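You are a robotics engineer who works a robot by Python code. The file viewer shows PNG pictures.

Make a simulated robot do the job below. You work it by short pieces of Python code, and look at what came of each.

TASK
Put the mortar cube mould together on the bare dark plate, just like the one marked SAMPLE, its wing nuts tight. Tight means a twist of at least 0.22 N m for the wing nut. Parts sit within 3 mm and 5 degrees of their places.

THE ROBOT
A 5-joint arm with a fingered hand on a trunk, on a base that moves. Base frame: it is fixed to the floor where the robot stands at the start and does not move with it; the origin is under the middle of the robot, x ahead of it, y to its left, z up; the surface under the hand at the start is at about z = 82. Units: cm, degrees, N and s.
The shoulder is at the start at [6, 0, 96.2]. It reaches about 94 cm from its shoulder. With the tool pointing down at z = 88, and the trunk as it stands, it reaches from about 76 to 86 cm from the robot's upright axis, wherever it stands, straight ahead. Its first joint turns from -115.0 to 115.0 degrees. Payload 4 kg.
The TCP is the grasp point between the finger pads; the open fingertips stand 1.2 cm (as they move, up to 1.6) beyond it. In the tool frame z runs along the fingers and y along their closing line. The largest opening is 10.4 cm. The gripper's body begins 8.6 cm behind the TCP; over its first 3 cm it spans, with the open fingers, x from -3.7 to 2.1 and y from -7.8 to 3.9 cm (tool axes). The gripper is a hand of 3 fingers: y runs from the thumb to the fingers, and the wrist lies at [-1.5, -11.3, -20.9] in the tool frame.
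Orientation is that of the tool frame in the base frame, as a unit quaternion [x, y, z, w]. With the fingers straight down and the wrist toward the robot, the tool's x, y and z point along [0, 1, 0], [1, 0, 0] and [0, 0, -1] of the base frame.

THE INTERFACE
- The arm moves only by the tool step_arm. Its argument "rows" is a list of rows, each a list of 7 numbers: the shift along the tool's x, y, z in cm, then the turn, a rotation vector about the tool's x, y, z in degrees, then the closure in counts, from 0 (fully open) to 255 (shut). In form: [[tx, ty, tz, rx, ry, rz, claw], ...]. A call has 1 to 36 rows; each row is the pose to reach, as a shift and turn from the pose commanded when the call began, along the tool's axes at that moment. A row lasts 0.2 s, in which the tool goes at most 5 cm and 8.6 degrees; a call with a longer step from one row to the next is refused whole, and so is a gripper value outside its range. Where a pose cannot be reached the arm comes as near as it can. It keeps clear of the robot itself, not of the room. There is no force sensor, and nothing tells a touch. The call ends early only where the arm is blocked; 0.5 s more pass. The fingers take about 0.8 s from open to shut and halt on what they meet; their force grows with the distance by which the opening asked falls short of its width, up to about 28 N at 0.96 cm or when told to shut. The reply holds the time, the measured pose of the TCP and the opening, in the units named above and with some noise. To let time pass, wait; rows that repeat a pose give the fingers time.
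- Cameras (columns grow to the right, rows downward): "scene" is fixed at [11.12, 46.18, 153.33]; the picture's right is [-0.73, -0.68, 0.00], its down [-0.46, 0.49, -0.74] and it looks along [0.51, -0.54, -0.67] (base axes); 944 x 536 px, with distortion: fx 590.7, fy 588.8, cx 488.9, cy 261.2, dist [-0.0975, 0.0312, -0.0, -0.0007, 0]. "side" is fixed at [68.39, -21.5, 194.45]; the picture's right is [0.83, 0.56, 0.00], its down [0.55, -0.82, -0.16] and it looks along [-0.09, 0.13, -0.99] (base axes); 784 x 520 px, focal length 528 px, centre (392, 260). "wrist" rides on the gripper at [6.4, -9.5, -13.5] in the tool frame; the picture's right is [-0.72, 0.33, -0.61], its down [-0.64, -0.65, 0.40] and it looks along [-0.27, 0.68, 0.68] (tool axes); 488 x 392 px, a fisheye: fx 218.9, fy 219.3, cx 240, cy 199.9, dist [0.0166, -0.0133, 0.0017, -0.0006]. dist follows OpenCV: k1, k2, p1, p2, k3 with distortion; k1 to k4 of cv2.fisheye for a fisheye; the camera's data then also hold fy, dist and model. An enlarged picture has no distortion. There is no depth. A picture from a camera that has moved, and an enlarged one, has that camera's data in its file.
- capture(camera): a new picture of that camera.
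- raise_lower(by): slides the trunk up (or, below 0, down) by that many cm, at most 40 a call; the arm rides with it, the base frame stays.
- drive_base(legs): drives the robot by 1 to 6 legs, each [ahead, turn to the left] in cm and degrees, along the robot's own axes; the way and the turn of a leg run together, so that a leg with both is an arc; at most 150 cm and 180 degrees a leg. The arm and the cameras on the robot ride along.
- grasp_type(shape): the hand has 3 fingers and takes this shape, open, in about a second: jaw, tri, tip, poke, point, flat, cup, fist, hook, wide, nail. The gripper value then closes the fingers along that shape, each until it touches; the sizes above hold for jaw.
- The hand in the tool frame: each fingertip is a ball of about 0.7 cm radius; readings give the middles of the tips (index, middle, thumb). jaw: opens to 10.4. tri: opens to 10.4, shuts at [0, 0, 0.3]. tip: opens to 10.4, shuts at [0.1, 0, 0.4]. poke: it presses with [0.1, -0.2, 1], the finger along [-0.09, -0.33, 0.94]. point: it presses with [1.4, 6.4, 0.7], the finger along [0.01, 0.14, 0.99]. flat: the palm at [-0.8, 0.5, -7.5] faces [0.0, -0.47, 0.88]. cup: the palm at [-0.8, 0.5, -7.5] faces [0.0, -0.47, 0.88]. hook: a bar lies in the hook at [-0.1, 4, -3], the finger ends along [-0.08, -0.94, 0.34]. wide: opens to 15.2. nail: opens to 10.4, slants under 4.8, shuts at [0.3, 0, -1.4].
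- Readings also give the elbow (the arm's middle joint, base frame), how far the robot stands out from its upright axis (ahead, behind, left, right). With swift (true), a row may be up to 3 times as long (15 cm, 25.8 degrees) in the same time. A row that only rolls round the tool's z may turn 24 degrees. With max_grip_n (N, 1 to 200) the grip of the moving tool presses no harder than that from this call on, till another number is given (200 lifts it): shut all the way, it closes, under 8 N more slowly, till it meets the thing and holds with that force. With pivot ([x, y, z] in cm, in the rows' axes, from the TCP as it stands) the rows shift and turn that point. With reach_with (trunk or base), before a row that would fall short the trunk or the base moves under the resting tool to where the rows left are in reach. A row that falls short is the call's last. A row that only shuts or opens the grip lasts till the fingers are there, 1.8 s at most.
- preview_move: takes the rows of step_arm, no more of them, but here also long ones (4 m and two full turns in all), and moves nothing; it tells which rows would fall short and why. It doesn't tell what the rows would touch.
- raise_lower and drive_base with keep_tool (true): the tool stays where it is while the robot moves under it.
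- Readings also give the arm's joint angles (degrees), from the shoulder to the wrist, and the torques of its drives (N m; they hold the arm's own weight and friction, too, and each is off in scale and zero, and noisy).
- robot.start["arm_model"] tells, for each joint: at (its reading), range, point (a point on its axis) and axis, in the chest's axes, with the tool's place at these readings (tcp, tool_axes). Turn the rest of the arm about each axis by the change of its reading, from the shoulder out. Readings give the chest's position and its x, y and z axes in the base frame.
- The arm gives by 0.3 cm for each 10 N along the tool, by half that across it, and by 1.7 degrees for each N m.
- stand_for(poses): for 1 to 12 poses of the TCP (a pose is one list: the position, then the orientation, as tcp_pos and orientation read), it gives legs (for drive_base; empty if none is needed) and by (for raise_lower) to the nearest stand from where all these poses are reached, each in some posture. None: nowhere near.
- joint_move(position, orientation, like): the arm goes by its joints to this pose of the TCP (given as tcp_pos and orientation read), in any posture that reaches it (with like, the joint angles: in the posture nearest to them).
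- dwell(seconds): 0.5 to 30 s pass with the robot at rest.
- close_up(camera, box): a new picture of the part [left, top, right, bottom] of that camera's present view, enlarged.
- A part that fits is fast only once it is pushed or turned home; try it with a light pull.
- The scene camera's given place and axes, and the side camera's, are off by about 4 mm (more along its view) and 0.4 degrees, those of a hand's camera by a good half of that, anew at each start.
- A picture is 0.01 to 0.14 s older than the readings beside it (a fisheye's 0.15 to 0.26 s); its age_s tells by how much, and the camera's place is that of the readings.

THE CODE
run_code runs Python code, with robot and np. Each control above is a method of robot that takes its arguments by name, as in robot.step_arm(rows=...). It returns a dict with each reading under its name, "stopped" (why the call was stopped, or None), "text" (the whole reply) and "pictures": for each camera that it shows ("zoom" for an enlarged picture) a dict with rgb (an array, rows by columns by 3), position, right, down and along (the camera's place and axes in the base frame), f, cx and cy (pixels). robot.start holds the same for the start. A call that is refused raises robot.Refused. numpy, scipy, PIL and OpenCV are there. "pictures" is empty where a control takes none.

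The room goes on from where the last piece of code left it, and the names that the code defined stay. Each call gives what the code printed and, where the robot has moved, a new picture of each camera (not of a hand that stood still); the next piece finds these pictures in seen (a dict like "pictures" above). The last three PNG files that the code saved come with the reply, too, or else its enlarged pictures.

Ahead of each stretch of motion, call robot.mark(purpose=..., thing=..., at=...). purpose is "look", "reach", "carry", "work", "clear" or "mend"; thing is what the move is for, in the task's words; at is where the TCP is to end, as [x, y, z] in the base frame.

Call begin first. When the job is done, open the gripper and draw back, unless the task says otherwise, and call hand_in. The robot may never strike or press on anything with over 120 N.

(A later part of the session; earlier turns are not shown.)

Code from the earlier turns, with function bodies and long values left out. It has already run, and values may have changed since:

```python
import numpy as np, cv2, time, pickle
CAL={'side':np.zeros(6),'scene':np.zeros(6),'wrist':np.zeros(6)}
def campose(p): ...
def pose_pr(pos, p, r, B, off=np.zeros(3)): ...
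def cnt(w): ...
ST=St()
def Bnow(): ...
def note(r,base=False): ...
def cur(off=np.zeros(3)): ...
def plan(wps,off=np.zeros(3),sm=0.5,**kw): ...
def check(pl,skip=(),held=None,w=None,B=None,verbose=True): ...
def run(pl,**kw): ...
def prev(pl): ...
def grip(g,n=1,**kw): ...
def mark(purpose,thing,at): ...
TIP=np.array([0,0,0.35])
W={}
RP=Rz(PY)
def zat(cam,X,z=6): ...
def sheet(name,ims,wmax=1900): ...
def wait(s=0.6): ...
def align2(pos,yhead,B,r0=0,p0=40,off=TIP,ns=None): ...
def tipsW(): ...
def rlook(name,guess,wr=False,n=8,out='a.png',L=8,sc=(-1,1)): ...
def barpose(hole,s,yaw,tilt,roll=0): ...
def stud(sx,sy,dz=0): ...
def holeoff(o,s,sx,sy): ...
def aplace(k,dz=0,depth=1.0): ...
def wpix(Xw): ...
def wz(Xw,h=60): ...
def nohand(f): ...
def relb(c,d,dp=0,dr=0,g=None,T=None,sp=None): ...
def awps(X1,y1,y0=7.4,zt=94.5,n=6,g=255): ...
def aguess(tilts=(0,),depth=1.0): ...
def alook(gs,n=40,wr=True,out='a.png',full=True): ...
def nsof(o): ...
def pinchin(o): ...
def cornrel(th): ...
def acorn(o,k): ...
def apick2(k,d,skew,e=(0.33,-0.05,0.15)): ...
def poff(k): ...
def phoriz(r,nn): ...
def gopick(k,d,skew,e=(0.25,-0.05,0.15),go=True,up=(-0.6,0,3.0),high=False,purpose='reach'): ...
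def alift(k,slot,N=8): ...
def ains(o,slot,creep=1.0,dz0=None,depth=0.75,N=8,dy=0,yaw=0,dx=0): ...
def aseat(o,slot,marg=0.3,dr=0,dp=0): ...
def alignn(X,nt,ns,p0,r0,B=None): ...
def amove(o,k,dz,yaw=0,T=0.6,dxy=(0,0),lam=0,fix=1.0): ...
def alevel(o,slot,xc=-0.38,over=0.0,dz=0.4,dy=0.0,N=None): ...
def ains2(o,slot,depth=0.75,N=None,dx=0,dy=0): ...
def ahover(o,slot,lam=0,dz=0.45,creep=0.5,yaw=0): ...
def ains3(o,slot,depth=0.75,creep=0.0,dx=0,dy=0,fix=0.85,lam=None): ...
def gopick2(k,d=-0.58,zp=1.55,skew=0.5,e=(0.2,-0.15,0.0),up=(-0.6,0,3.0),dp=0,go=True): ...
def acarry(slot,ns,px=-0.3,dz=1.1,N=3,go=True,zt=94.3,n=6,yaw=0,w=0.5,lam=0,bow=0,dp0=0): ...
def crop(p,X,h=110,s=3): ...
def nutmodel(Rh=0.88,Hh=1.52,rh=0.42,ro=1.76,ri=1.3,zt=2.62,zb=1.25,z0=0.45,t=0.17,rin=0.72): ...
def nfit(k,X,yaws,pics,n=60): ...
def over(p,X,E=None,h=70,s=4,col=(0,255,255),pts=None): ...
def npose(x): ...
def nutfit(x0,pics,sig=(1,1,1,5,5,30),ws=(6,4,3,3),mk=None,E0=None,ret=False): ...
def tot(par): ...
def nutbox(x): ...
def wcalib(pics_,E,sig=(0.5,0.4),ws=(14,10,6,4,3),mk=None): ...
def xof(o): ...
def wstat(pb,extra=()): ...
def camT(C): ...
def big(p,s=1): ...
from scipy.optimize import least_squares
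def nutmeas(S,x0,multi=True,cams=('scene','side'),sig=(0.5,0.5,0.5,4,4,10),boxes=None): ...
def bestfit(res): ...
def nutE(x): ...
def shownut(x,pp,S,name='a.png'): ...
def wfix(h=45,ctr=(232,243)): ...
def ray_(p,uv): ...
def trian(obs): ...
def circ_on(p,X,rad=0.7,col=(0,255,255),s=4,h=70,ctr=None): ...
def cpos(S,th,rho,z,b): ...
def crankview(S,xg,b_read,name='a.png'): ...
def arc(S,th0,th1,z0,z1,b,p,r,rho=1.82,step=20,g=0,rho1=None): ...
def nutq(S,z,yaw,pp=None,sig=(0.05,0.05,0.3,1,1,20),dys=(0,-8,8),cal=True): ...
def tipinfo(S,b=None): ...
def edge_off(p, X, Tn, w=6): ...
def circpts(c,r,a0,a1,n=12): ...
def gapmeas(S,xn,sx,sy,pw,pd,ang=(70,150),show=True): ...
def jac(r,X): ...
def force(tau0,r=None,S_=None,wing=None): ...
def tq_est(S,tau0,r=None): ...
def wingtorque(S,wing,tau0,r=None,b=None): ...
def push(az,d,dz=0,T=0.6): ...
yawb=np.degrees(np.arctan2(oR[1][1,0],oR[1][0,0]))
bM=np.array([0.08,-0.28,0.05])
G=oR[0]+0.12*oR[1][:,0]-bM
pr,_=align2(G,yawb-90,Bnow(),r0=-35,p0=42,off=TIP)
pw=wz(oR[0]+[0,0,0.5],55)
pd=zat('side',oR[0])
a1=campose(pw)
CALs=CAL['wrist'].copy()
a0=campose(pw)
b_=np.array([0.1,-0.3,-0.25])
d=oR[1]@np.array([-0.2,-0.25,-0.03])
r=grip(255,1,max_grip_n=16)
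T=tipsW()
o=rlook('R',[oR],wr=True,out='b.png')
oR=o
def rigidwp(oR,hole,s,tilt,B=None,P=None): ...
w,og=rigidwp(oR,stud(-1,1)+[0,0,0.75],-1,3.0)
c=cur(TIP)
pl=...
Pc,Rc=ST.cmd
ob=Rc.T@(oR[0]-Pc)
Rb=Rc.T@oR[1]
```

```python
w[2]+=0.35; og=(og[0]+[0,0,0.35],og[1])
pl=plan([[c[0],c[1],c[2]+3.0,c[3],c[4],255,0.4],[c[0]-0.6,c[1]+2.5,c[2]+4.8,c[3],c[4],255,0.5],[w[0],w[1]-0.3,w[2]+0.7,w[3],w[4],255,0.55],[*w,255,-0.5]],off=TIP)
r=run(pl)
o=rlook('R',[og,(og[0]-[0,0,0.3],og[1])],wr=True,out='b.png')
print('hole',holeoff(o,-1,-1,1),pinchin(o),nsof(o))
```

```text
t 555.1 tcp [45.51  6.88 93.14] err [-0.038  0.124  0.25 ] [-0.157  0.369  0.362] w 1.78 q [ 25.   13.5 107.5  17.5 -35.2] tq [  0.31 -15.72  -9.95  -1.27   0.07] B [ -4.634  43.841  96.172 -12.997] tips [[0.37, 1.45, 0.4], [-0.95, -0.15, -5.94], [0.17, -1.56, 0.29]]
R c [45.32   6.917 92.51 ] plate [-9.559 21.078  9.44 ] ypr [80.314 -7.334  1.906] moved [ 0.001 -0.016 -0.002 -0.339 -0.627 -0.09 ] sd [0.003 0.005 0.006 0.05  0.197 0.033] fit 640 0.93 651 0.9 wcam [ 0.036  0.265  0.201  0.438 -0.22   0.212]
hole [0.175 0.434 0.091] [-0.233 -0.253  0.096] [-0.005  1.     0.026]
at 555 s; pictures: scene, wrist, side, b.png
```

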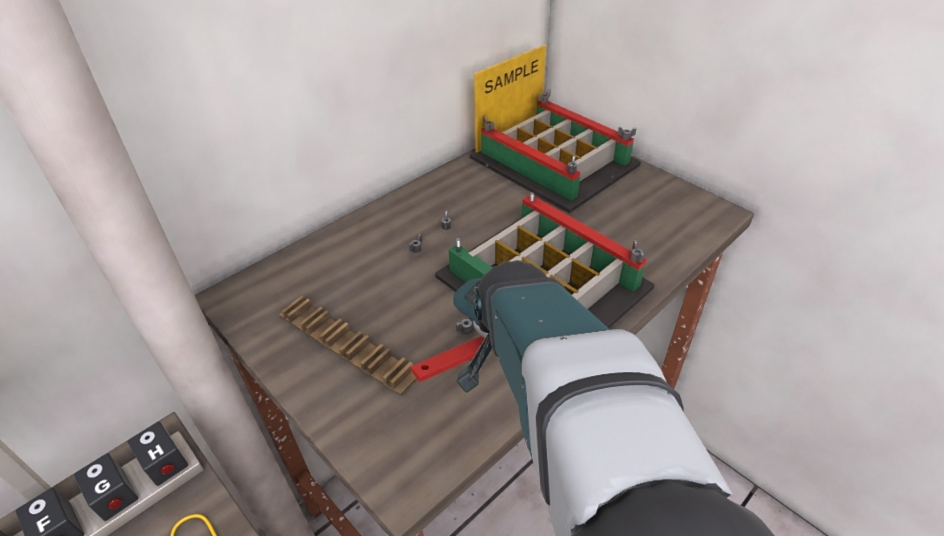

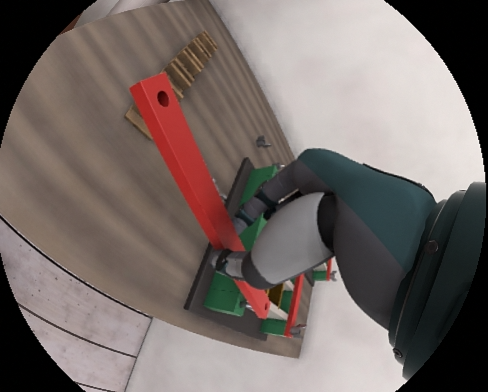

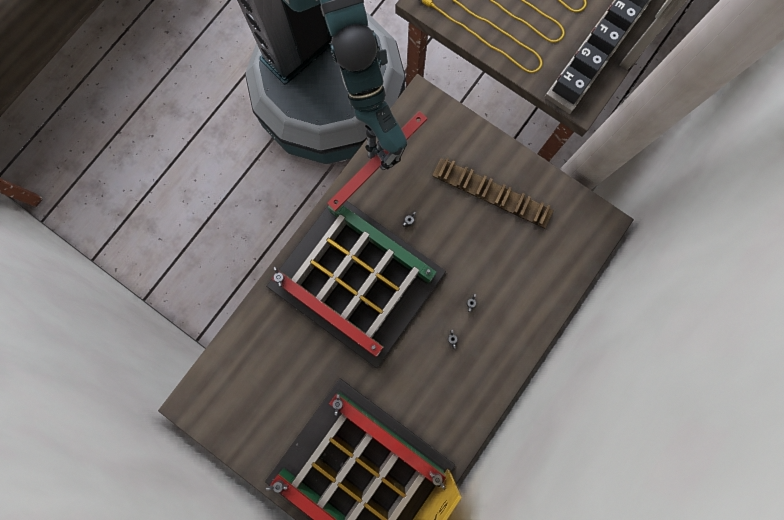

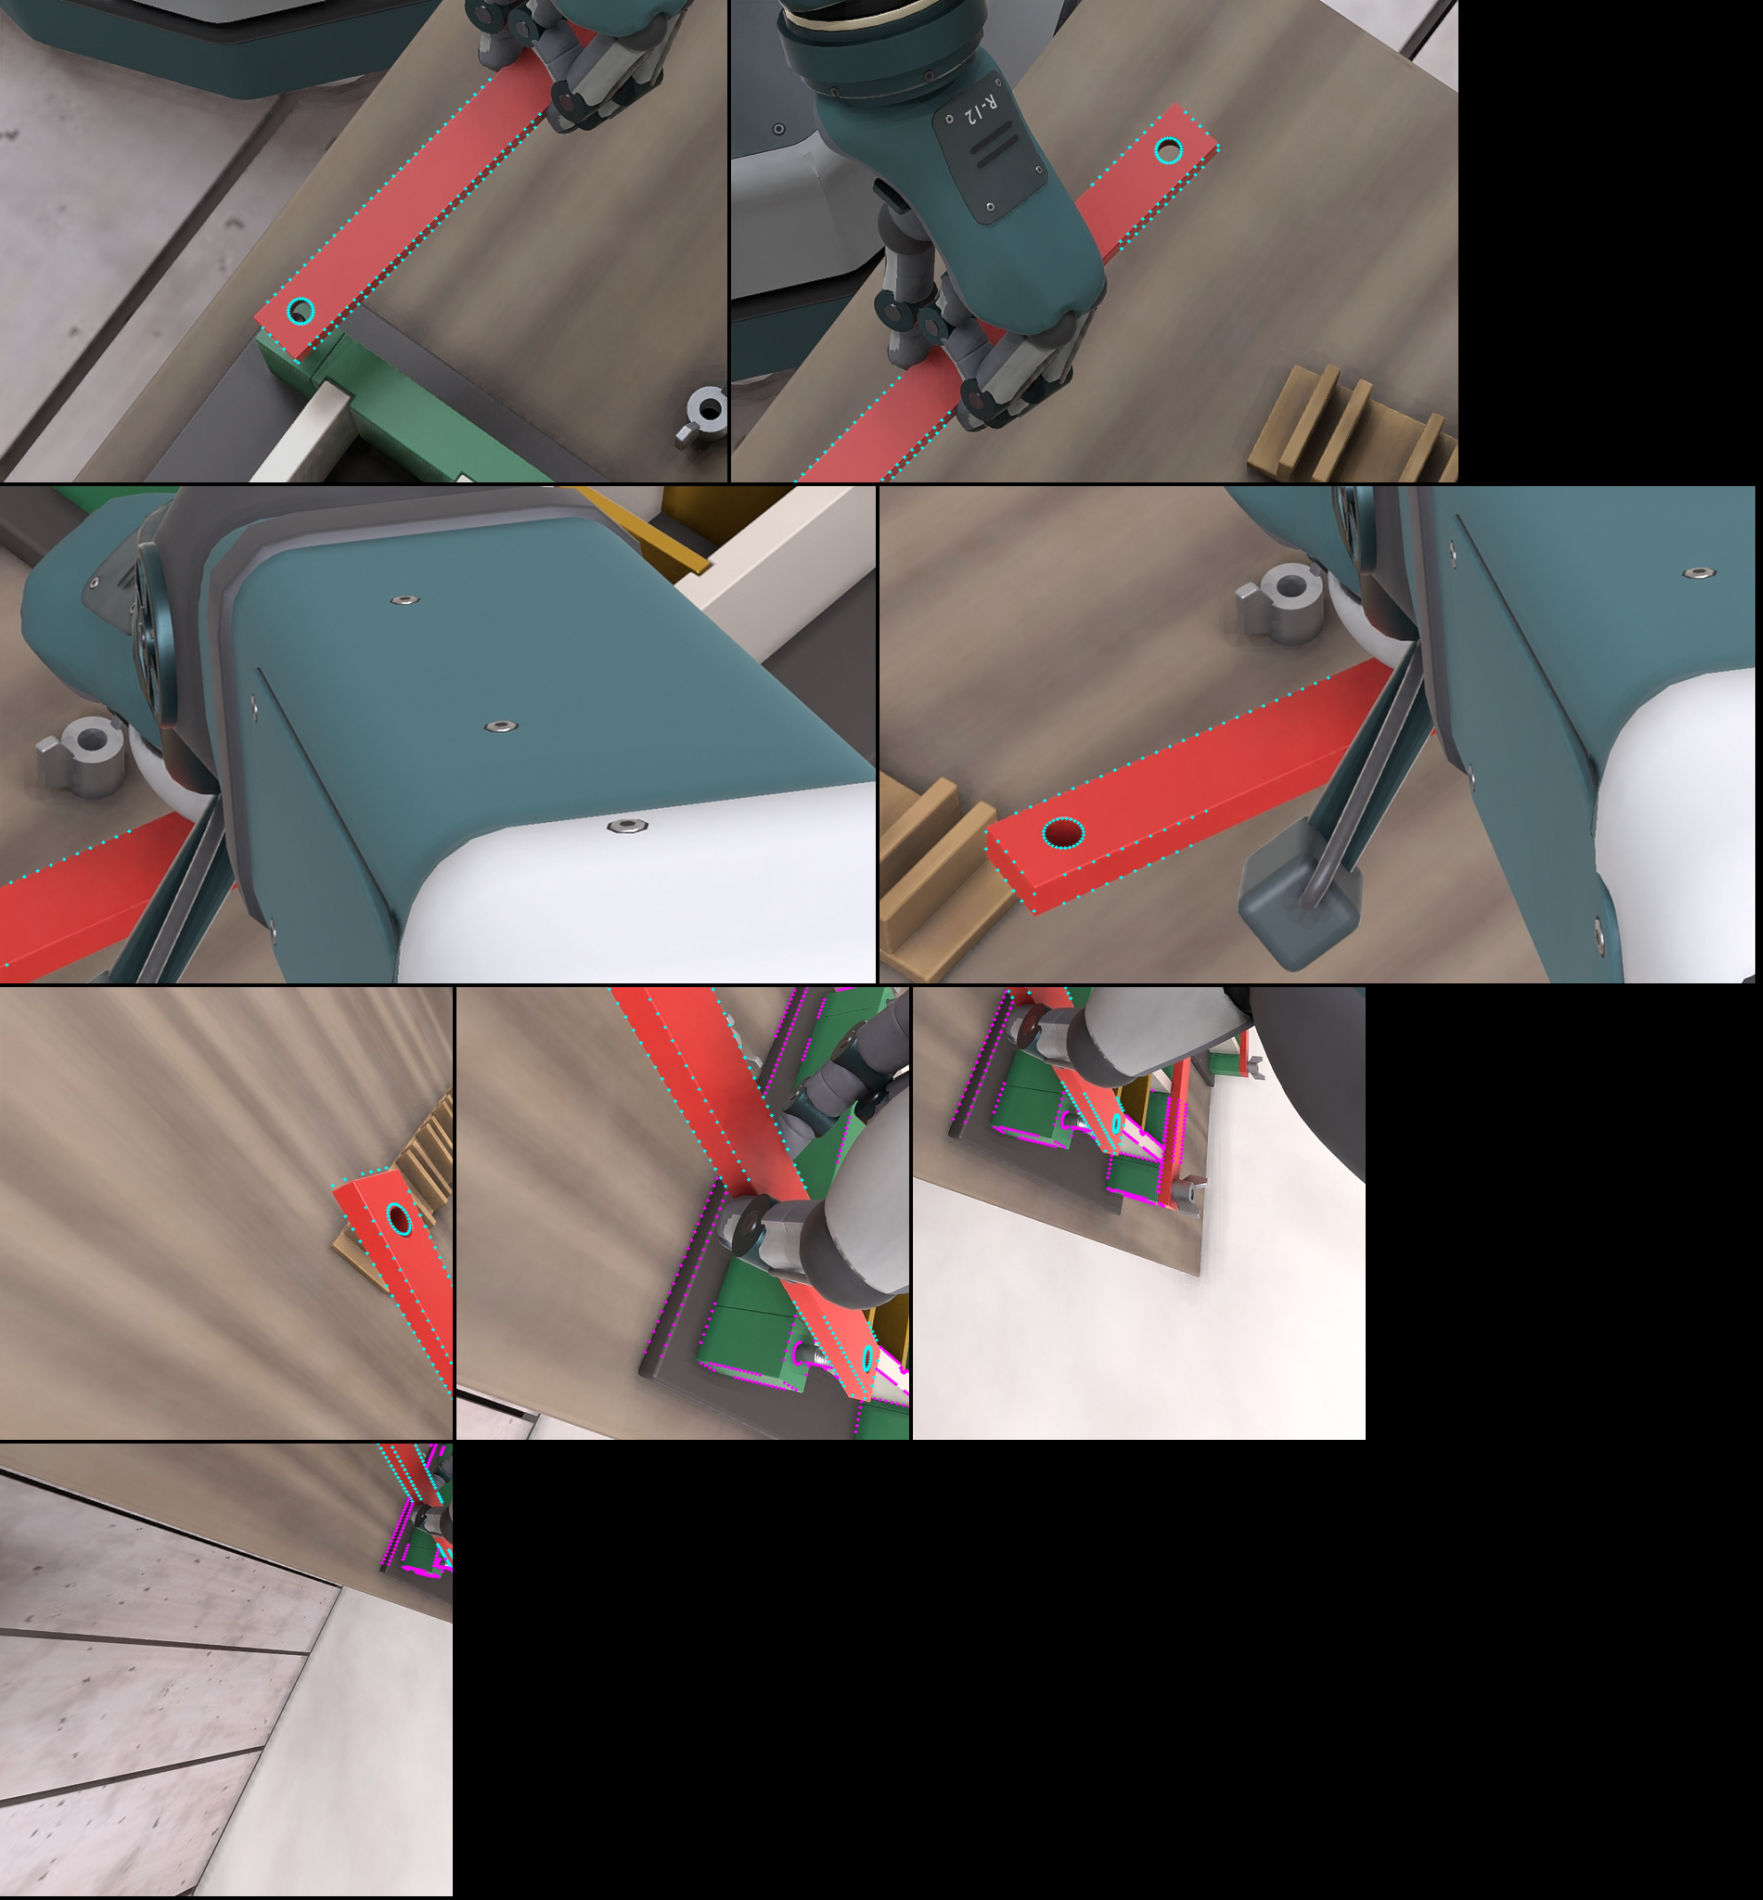

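```python
oR=o
w,og=rigidwp(oR,stud(-1,1)+[0,0,0.2],-1,4.0); print(np.round(w,2),np.round(cur(TIP),2))
pl=plan([[*w,255,-1.0]],off=TIP)
r=run(pl)
o=rlook('R',[og,(og[0]-[0,0,0.3],og[1]),oR],wr=True,out='b.png')
print('hole',holeoff(o,-1,-1,1),pinchin(o),nsof(o))
big(zat('side',stud(-1,1))).save('a.png')
```

```text
[ 44.93   6.39  92.02  45.06 -37.83] [ 45.52   6.63  92.57  41.85 -34.79]
t 557.1 tcp [44.87  6.73 92.64] err [-0.077  0.194  0.301] [-0.195  0.472  0.607] w 1.77 q [ 25.4  12.2 111.4  11.5 -38.5] tq [  0.69 -15.21 -10.03  -1.44   0.08] B [ -4.633  43.841  96.172 -12.997] tips [[-0.11, 1.56, 0.37], [-0.95, -0.15, -5.94], [0.17, -1.56, 0.29]]
R c [44.613  6.648 91.671] plate [-10.254  20.78    8.601] ypr [77.603 -2.574 -4.83 ] moved [-0.019  0.017 -0.08   0.397 -0.249 -0.141] sd [0.005 0.009 0.01  0.097 0.34  0.026] fit 483 0.71 651 0.94 wcam [ 0.04   0.176  0.394  0.259 -0.067  0.206]
hole [-1.027  0.109  0.218] [-0.157 -0.402  0.328] [-0.119  0.993 -0.012]
at 557 s; pictures: scene, wrist, side, b.png, a.png
```

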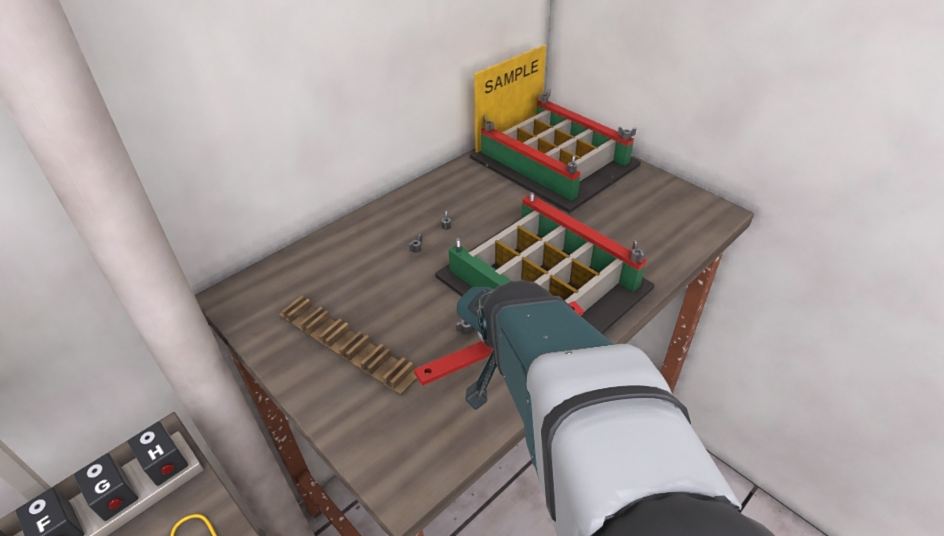

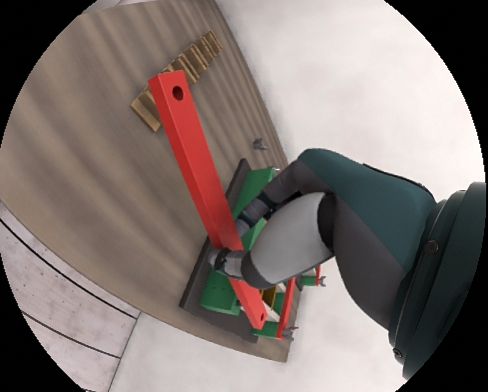

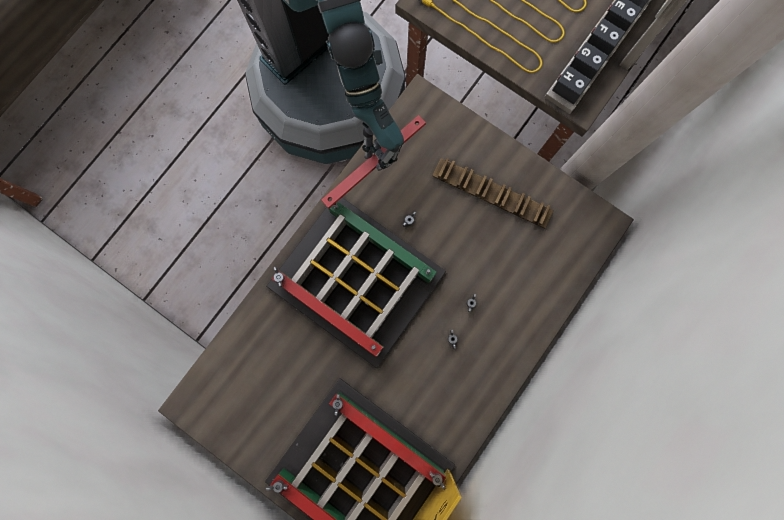

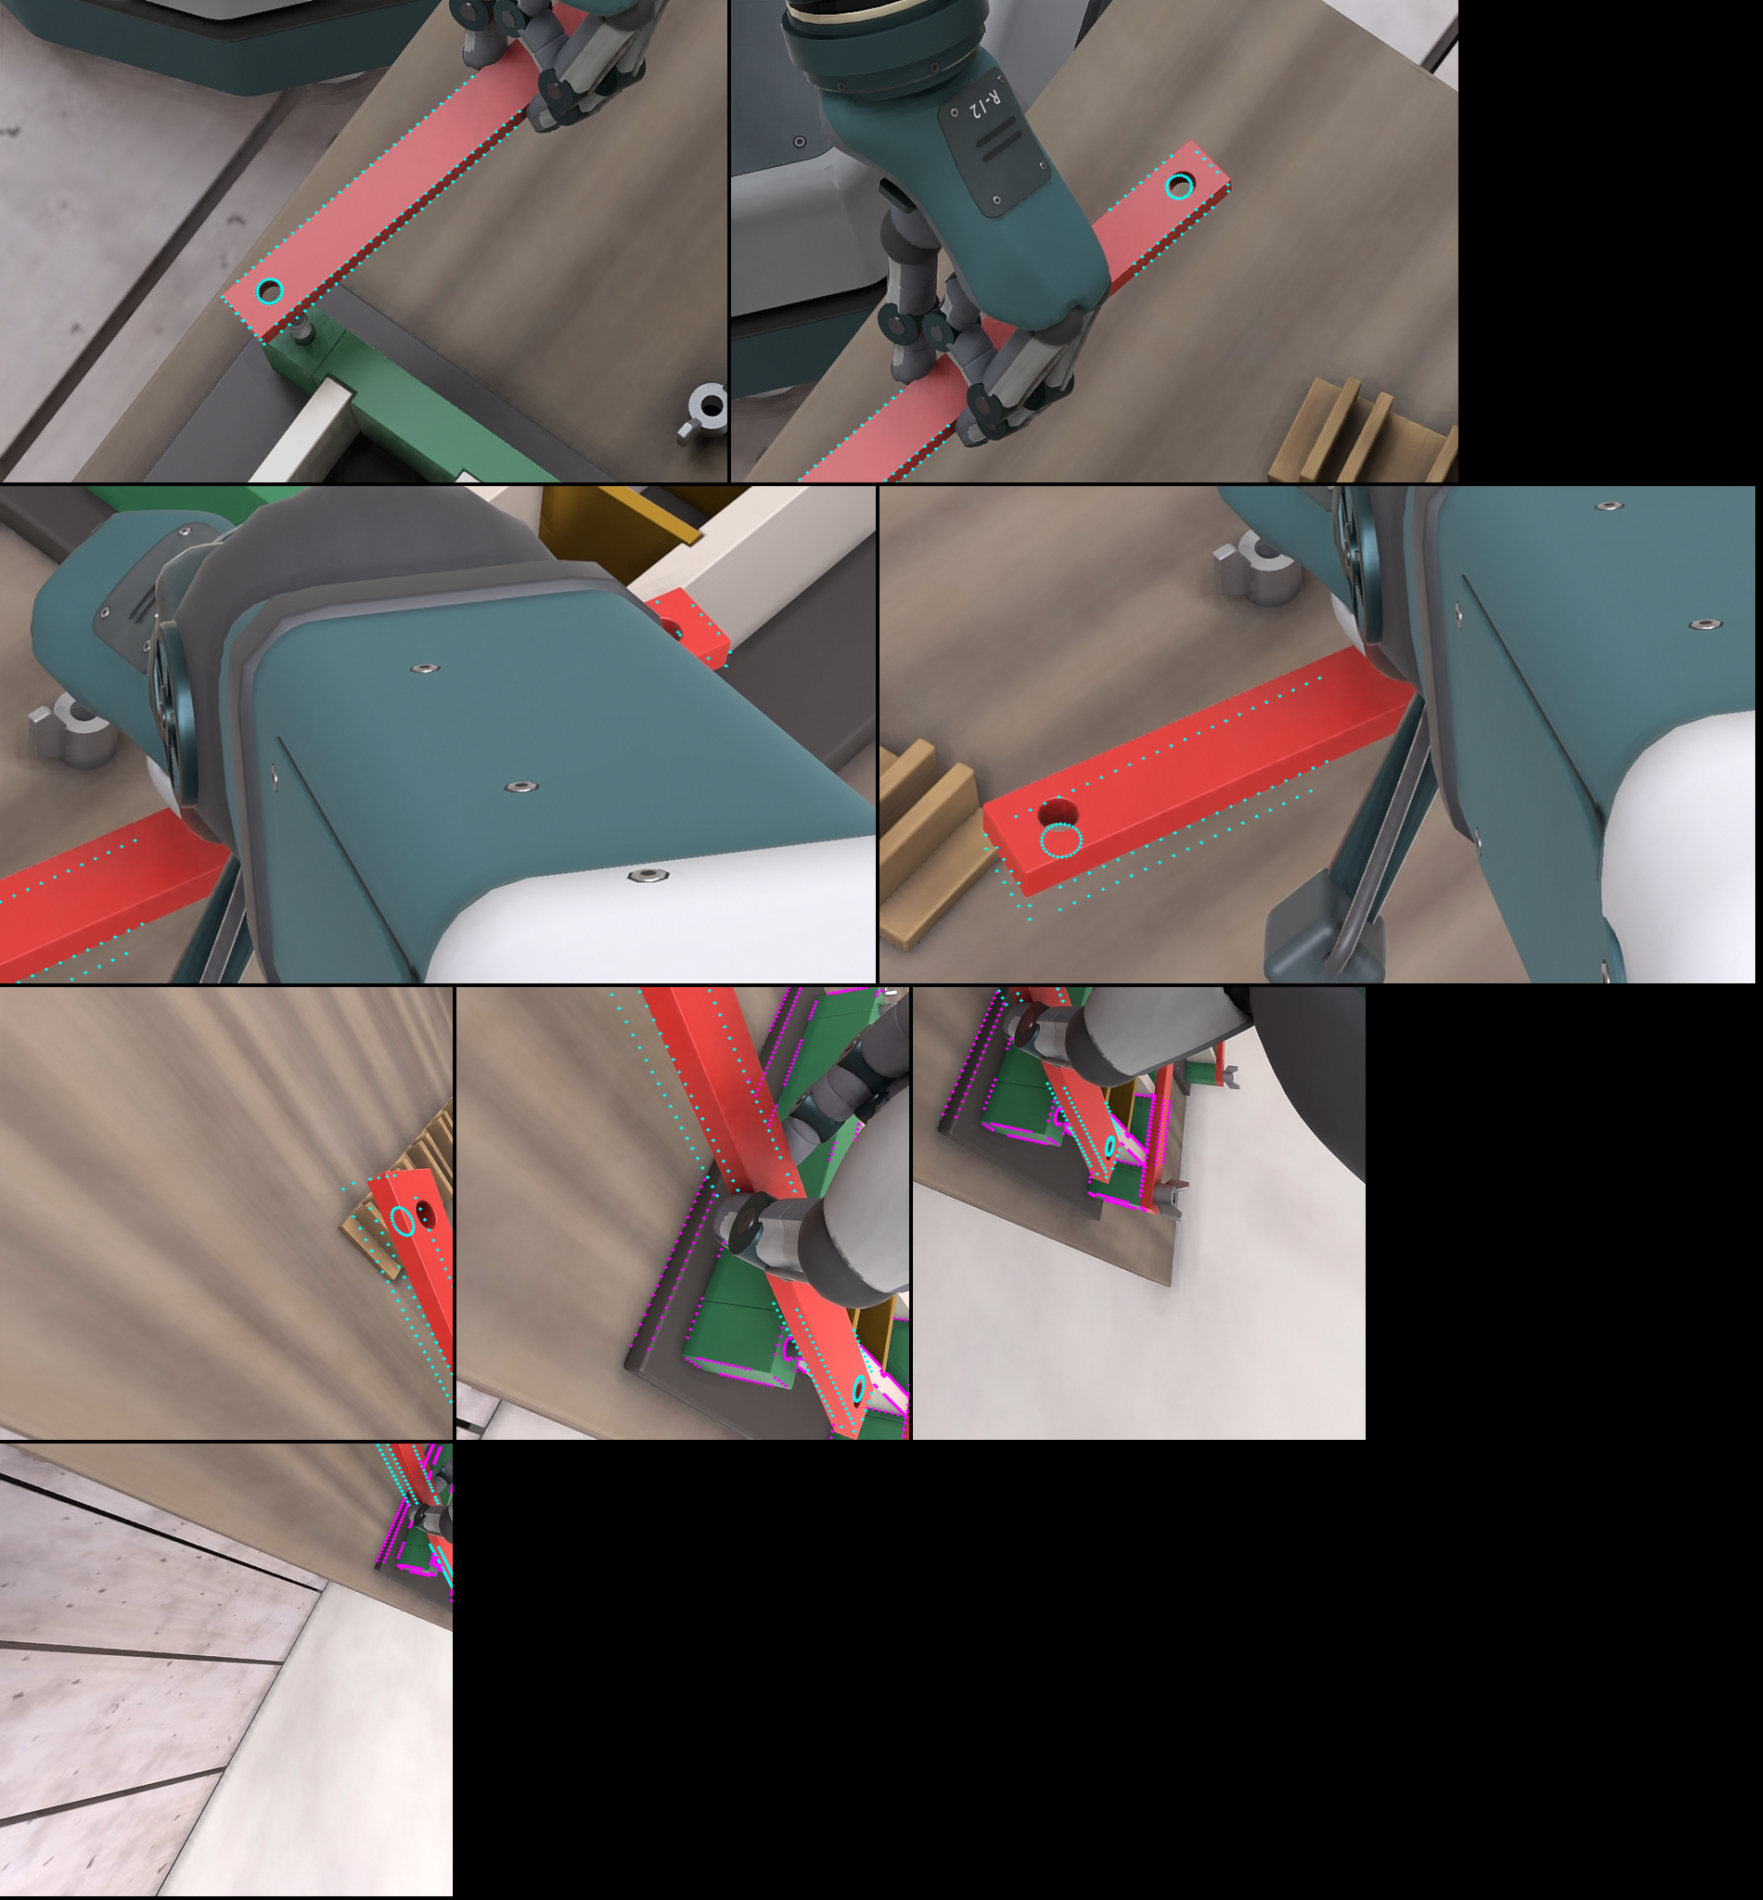

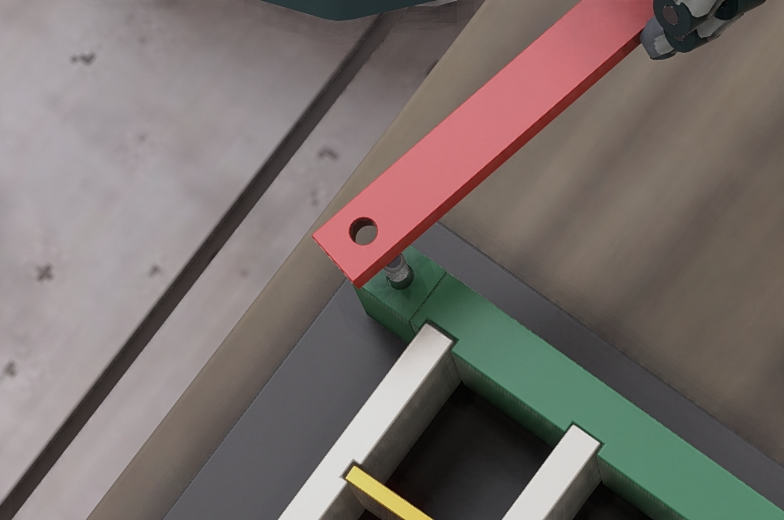

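```python
gs=[]
for tl in(4,5.5,7):
    for rl in(-4,0):
        gs.append(barpose(stud(-1,1)+RP@np.array([-1.03,0.1,0.15]),-1,75.3,tl,rl))
o=rlook('R',gs,wr=True,out='b.png')
print('hole',holeoff(o,-1,-1,1),pinchin(o),nsof(o))
big(wz(stud(-1,1),35),2).save('a.png')
```

```text
R c [44.686  6.589 91.971] plate [-10.179  20.724   8.901] ypr [76.947 -4.854 -4.506] moved [-0.014  0.006 -0.055  0.487 -0.04  -0.131] sd [0.003 0.007 0.007 0.066 0.207 0.027] fit 686 0.85 683 0.9 wcam [ 0.118  0.098  0.496  0.098 -0.244  0.198]
hole [-1.074  0.131  0.055] [-0.126 -0.293  0.04 ] [-0.13   0.992 -0.001]
at 557 s; pictures: b.png, a.png
```

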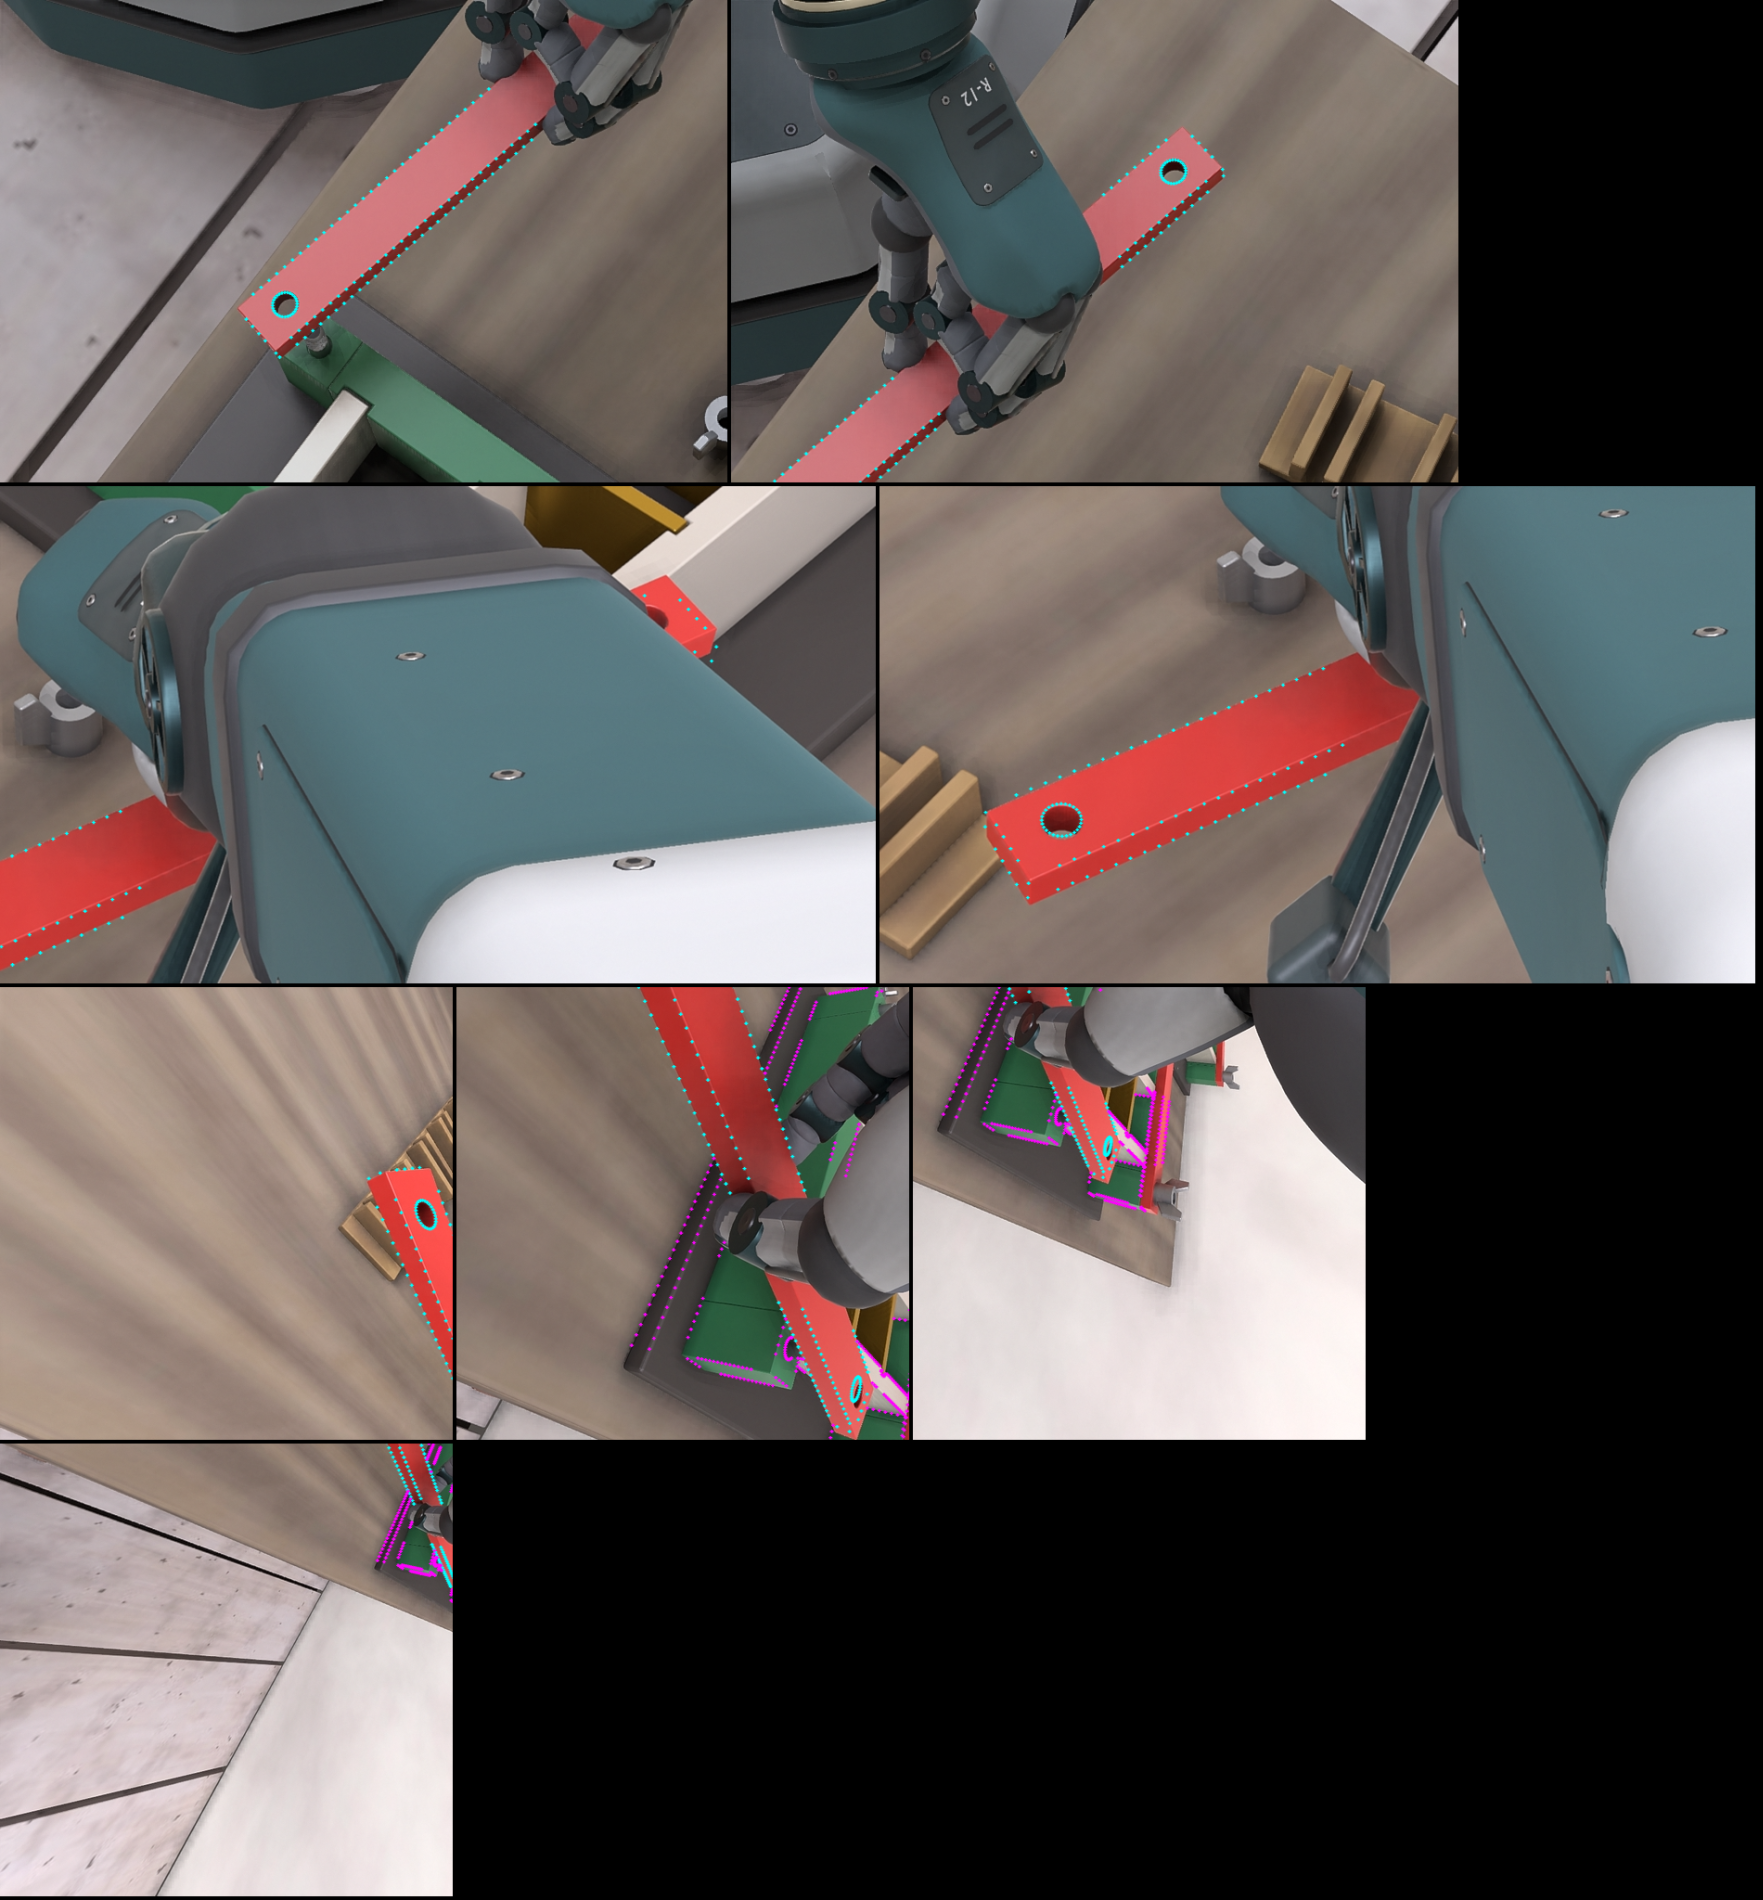

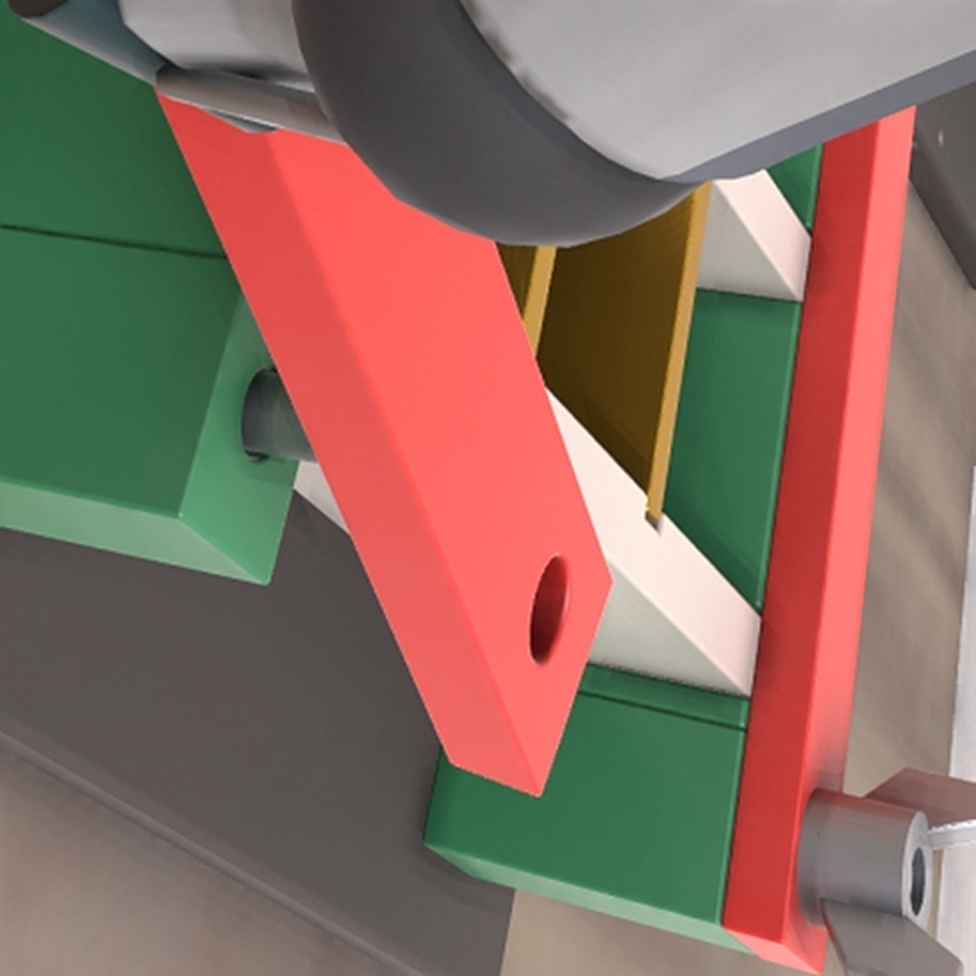

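```python
r=wait(1.0)
gs=[o]+[barpose(stud(-1,1)+RP@np.array([-1.03,0.1,dz]),-1,74.6,tl,-4) for dz,tl in((0.3,3.7),(0.5,2.8),(0.0,5.5))]
o=rlook('R',gs,wr=True,out='b.png')
print('hole',holeoff(o,-1,-1,1),pinchin(o),nsof(o))
```

```text
t 558.1 tcp [44.88  6.73 92.65] err [-0.067  0.194  0.311] [-0.182  0.63   0.571] w 1.73 q [ 25.4  12.2 111.4  11.6 -38.5] tq [  0.59 -15.67  -9.62  -1.36   0.04] B [ -4.633  43.84   96.172 -12.997] tips [[-0.11, 1.56, 0.37], [-0.95, -0.15, -5.94], [0.17, -1.56, 0.29]]
R c [44.717  6.524 92.101] plate [-10.145  20.661   9.031] ypr [79.065 -3.586 -2.465] moved [ 0.003  0.009  0.016  0.053 -0.029  0.037] sd [0.003 0.005 0.006 0.049 0.188 0.025] fit 712 0.98 709 0.94 wcam [0.026 0.167 0.356 0.256 0.05  0.188]
hole [-0.642 -0.046  0.441] [-0.091 -0.235 -0.082] [-0.078  0.997  0.014]
at 558 s; pictures: scene, wrist, side, b.png
```

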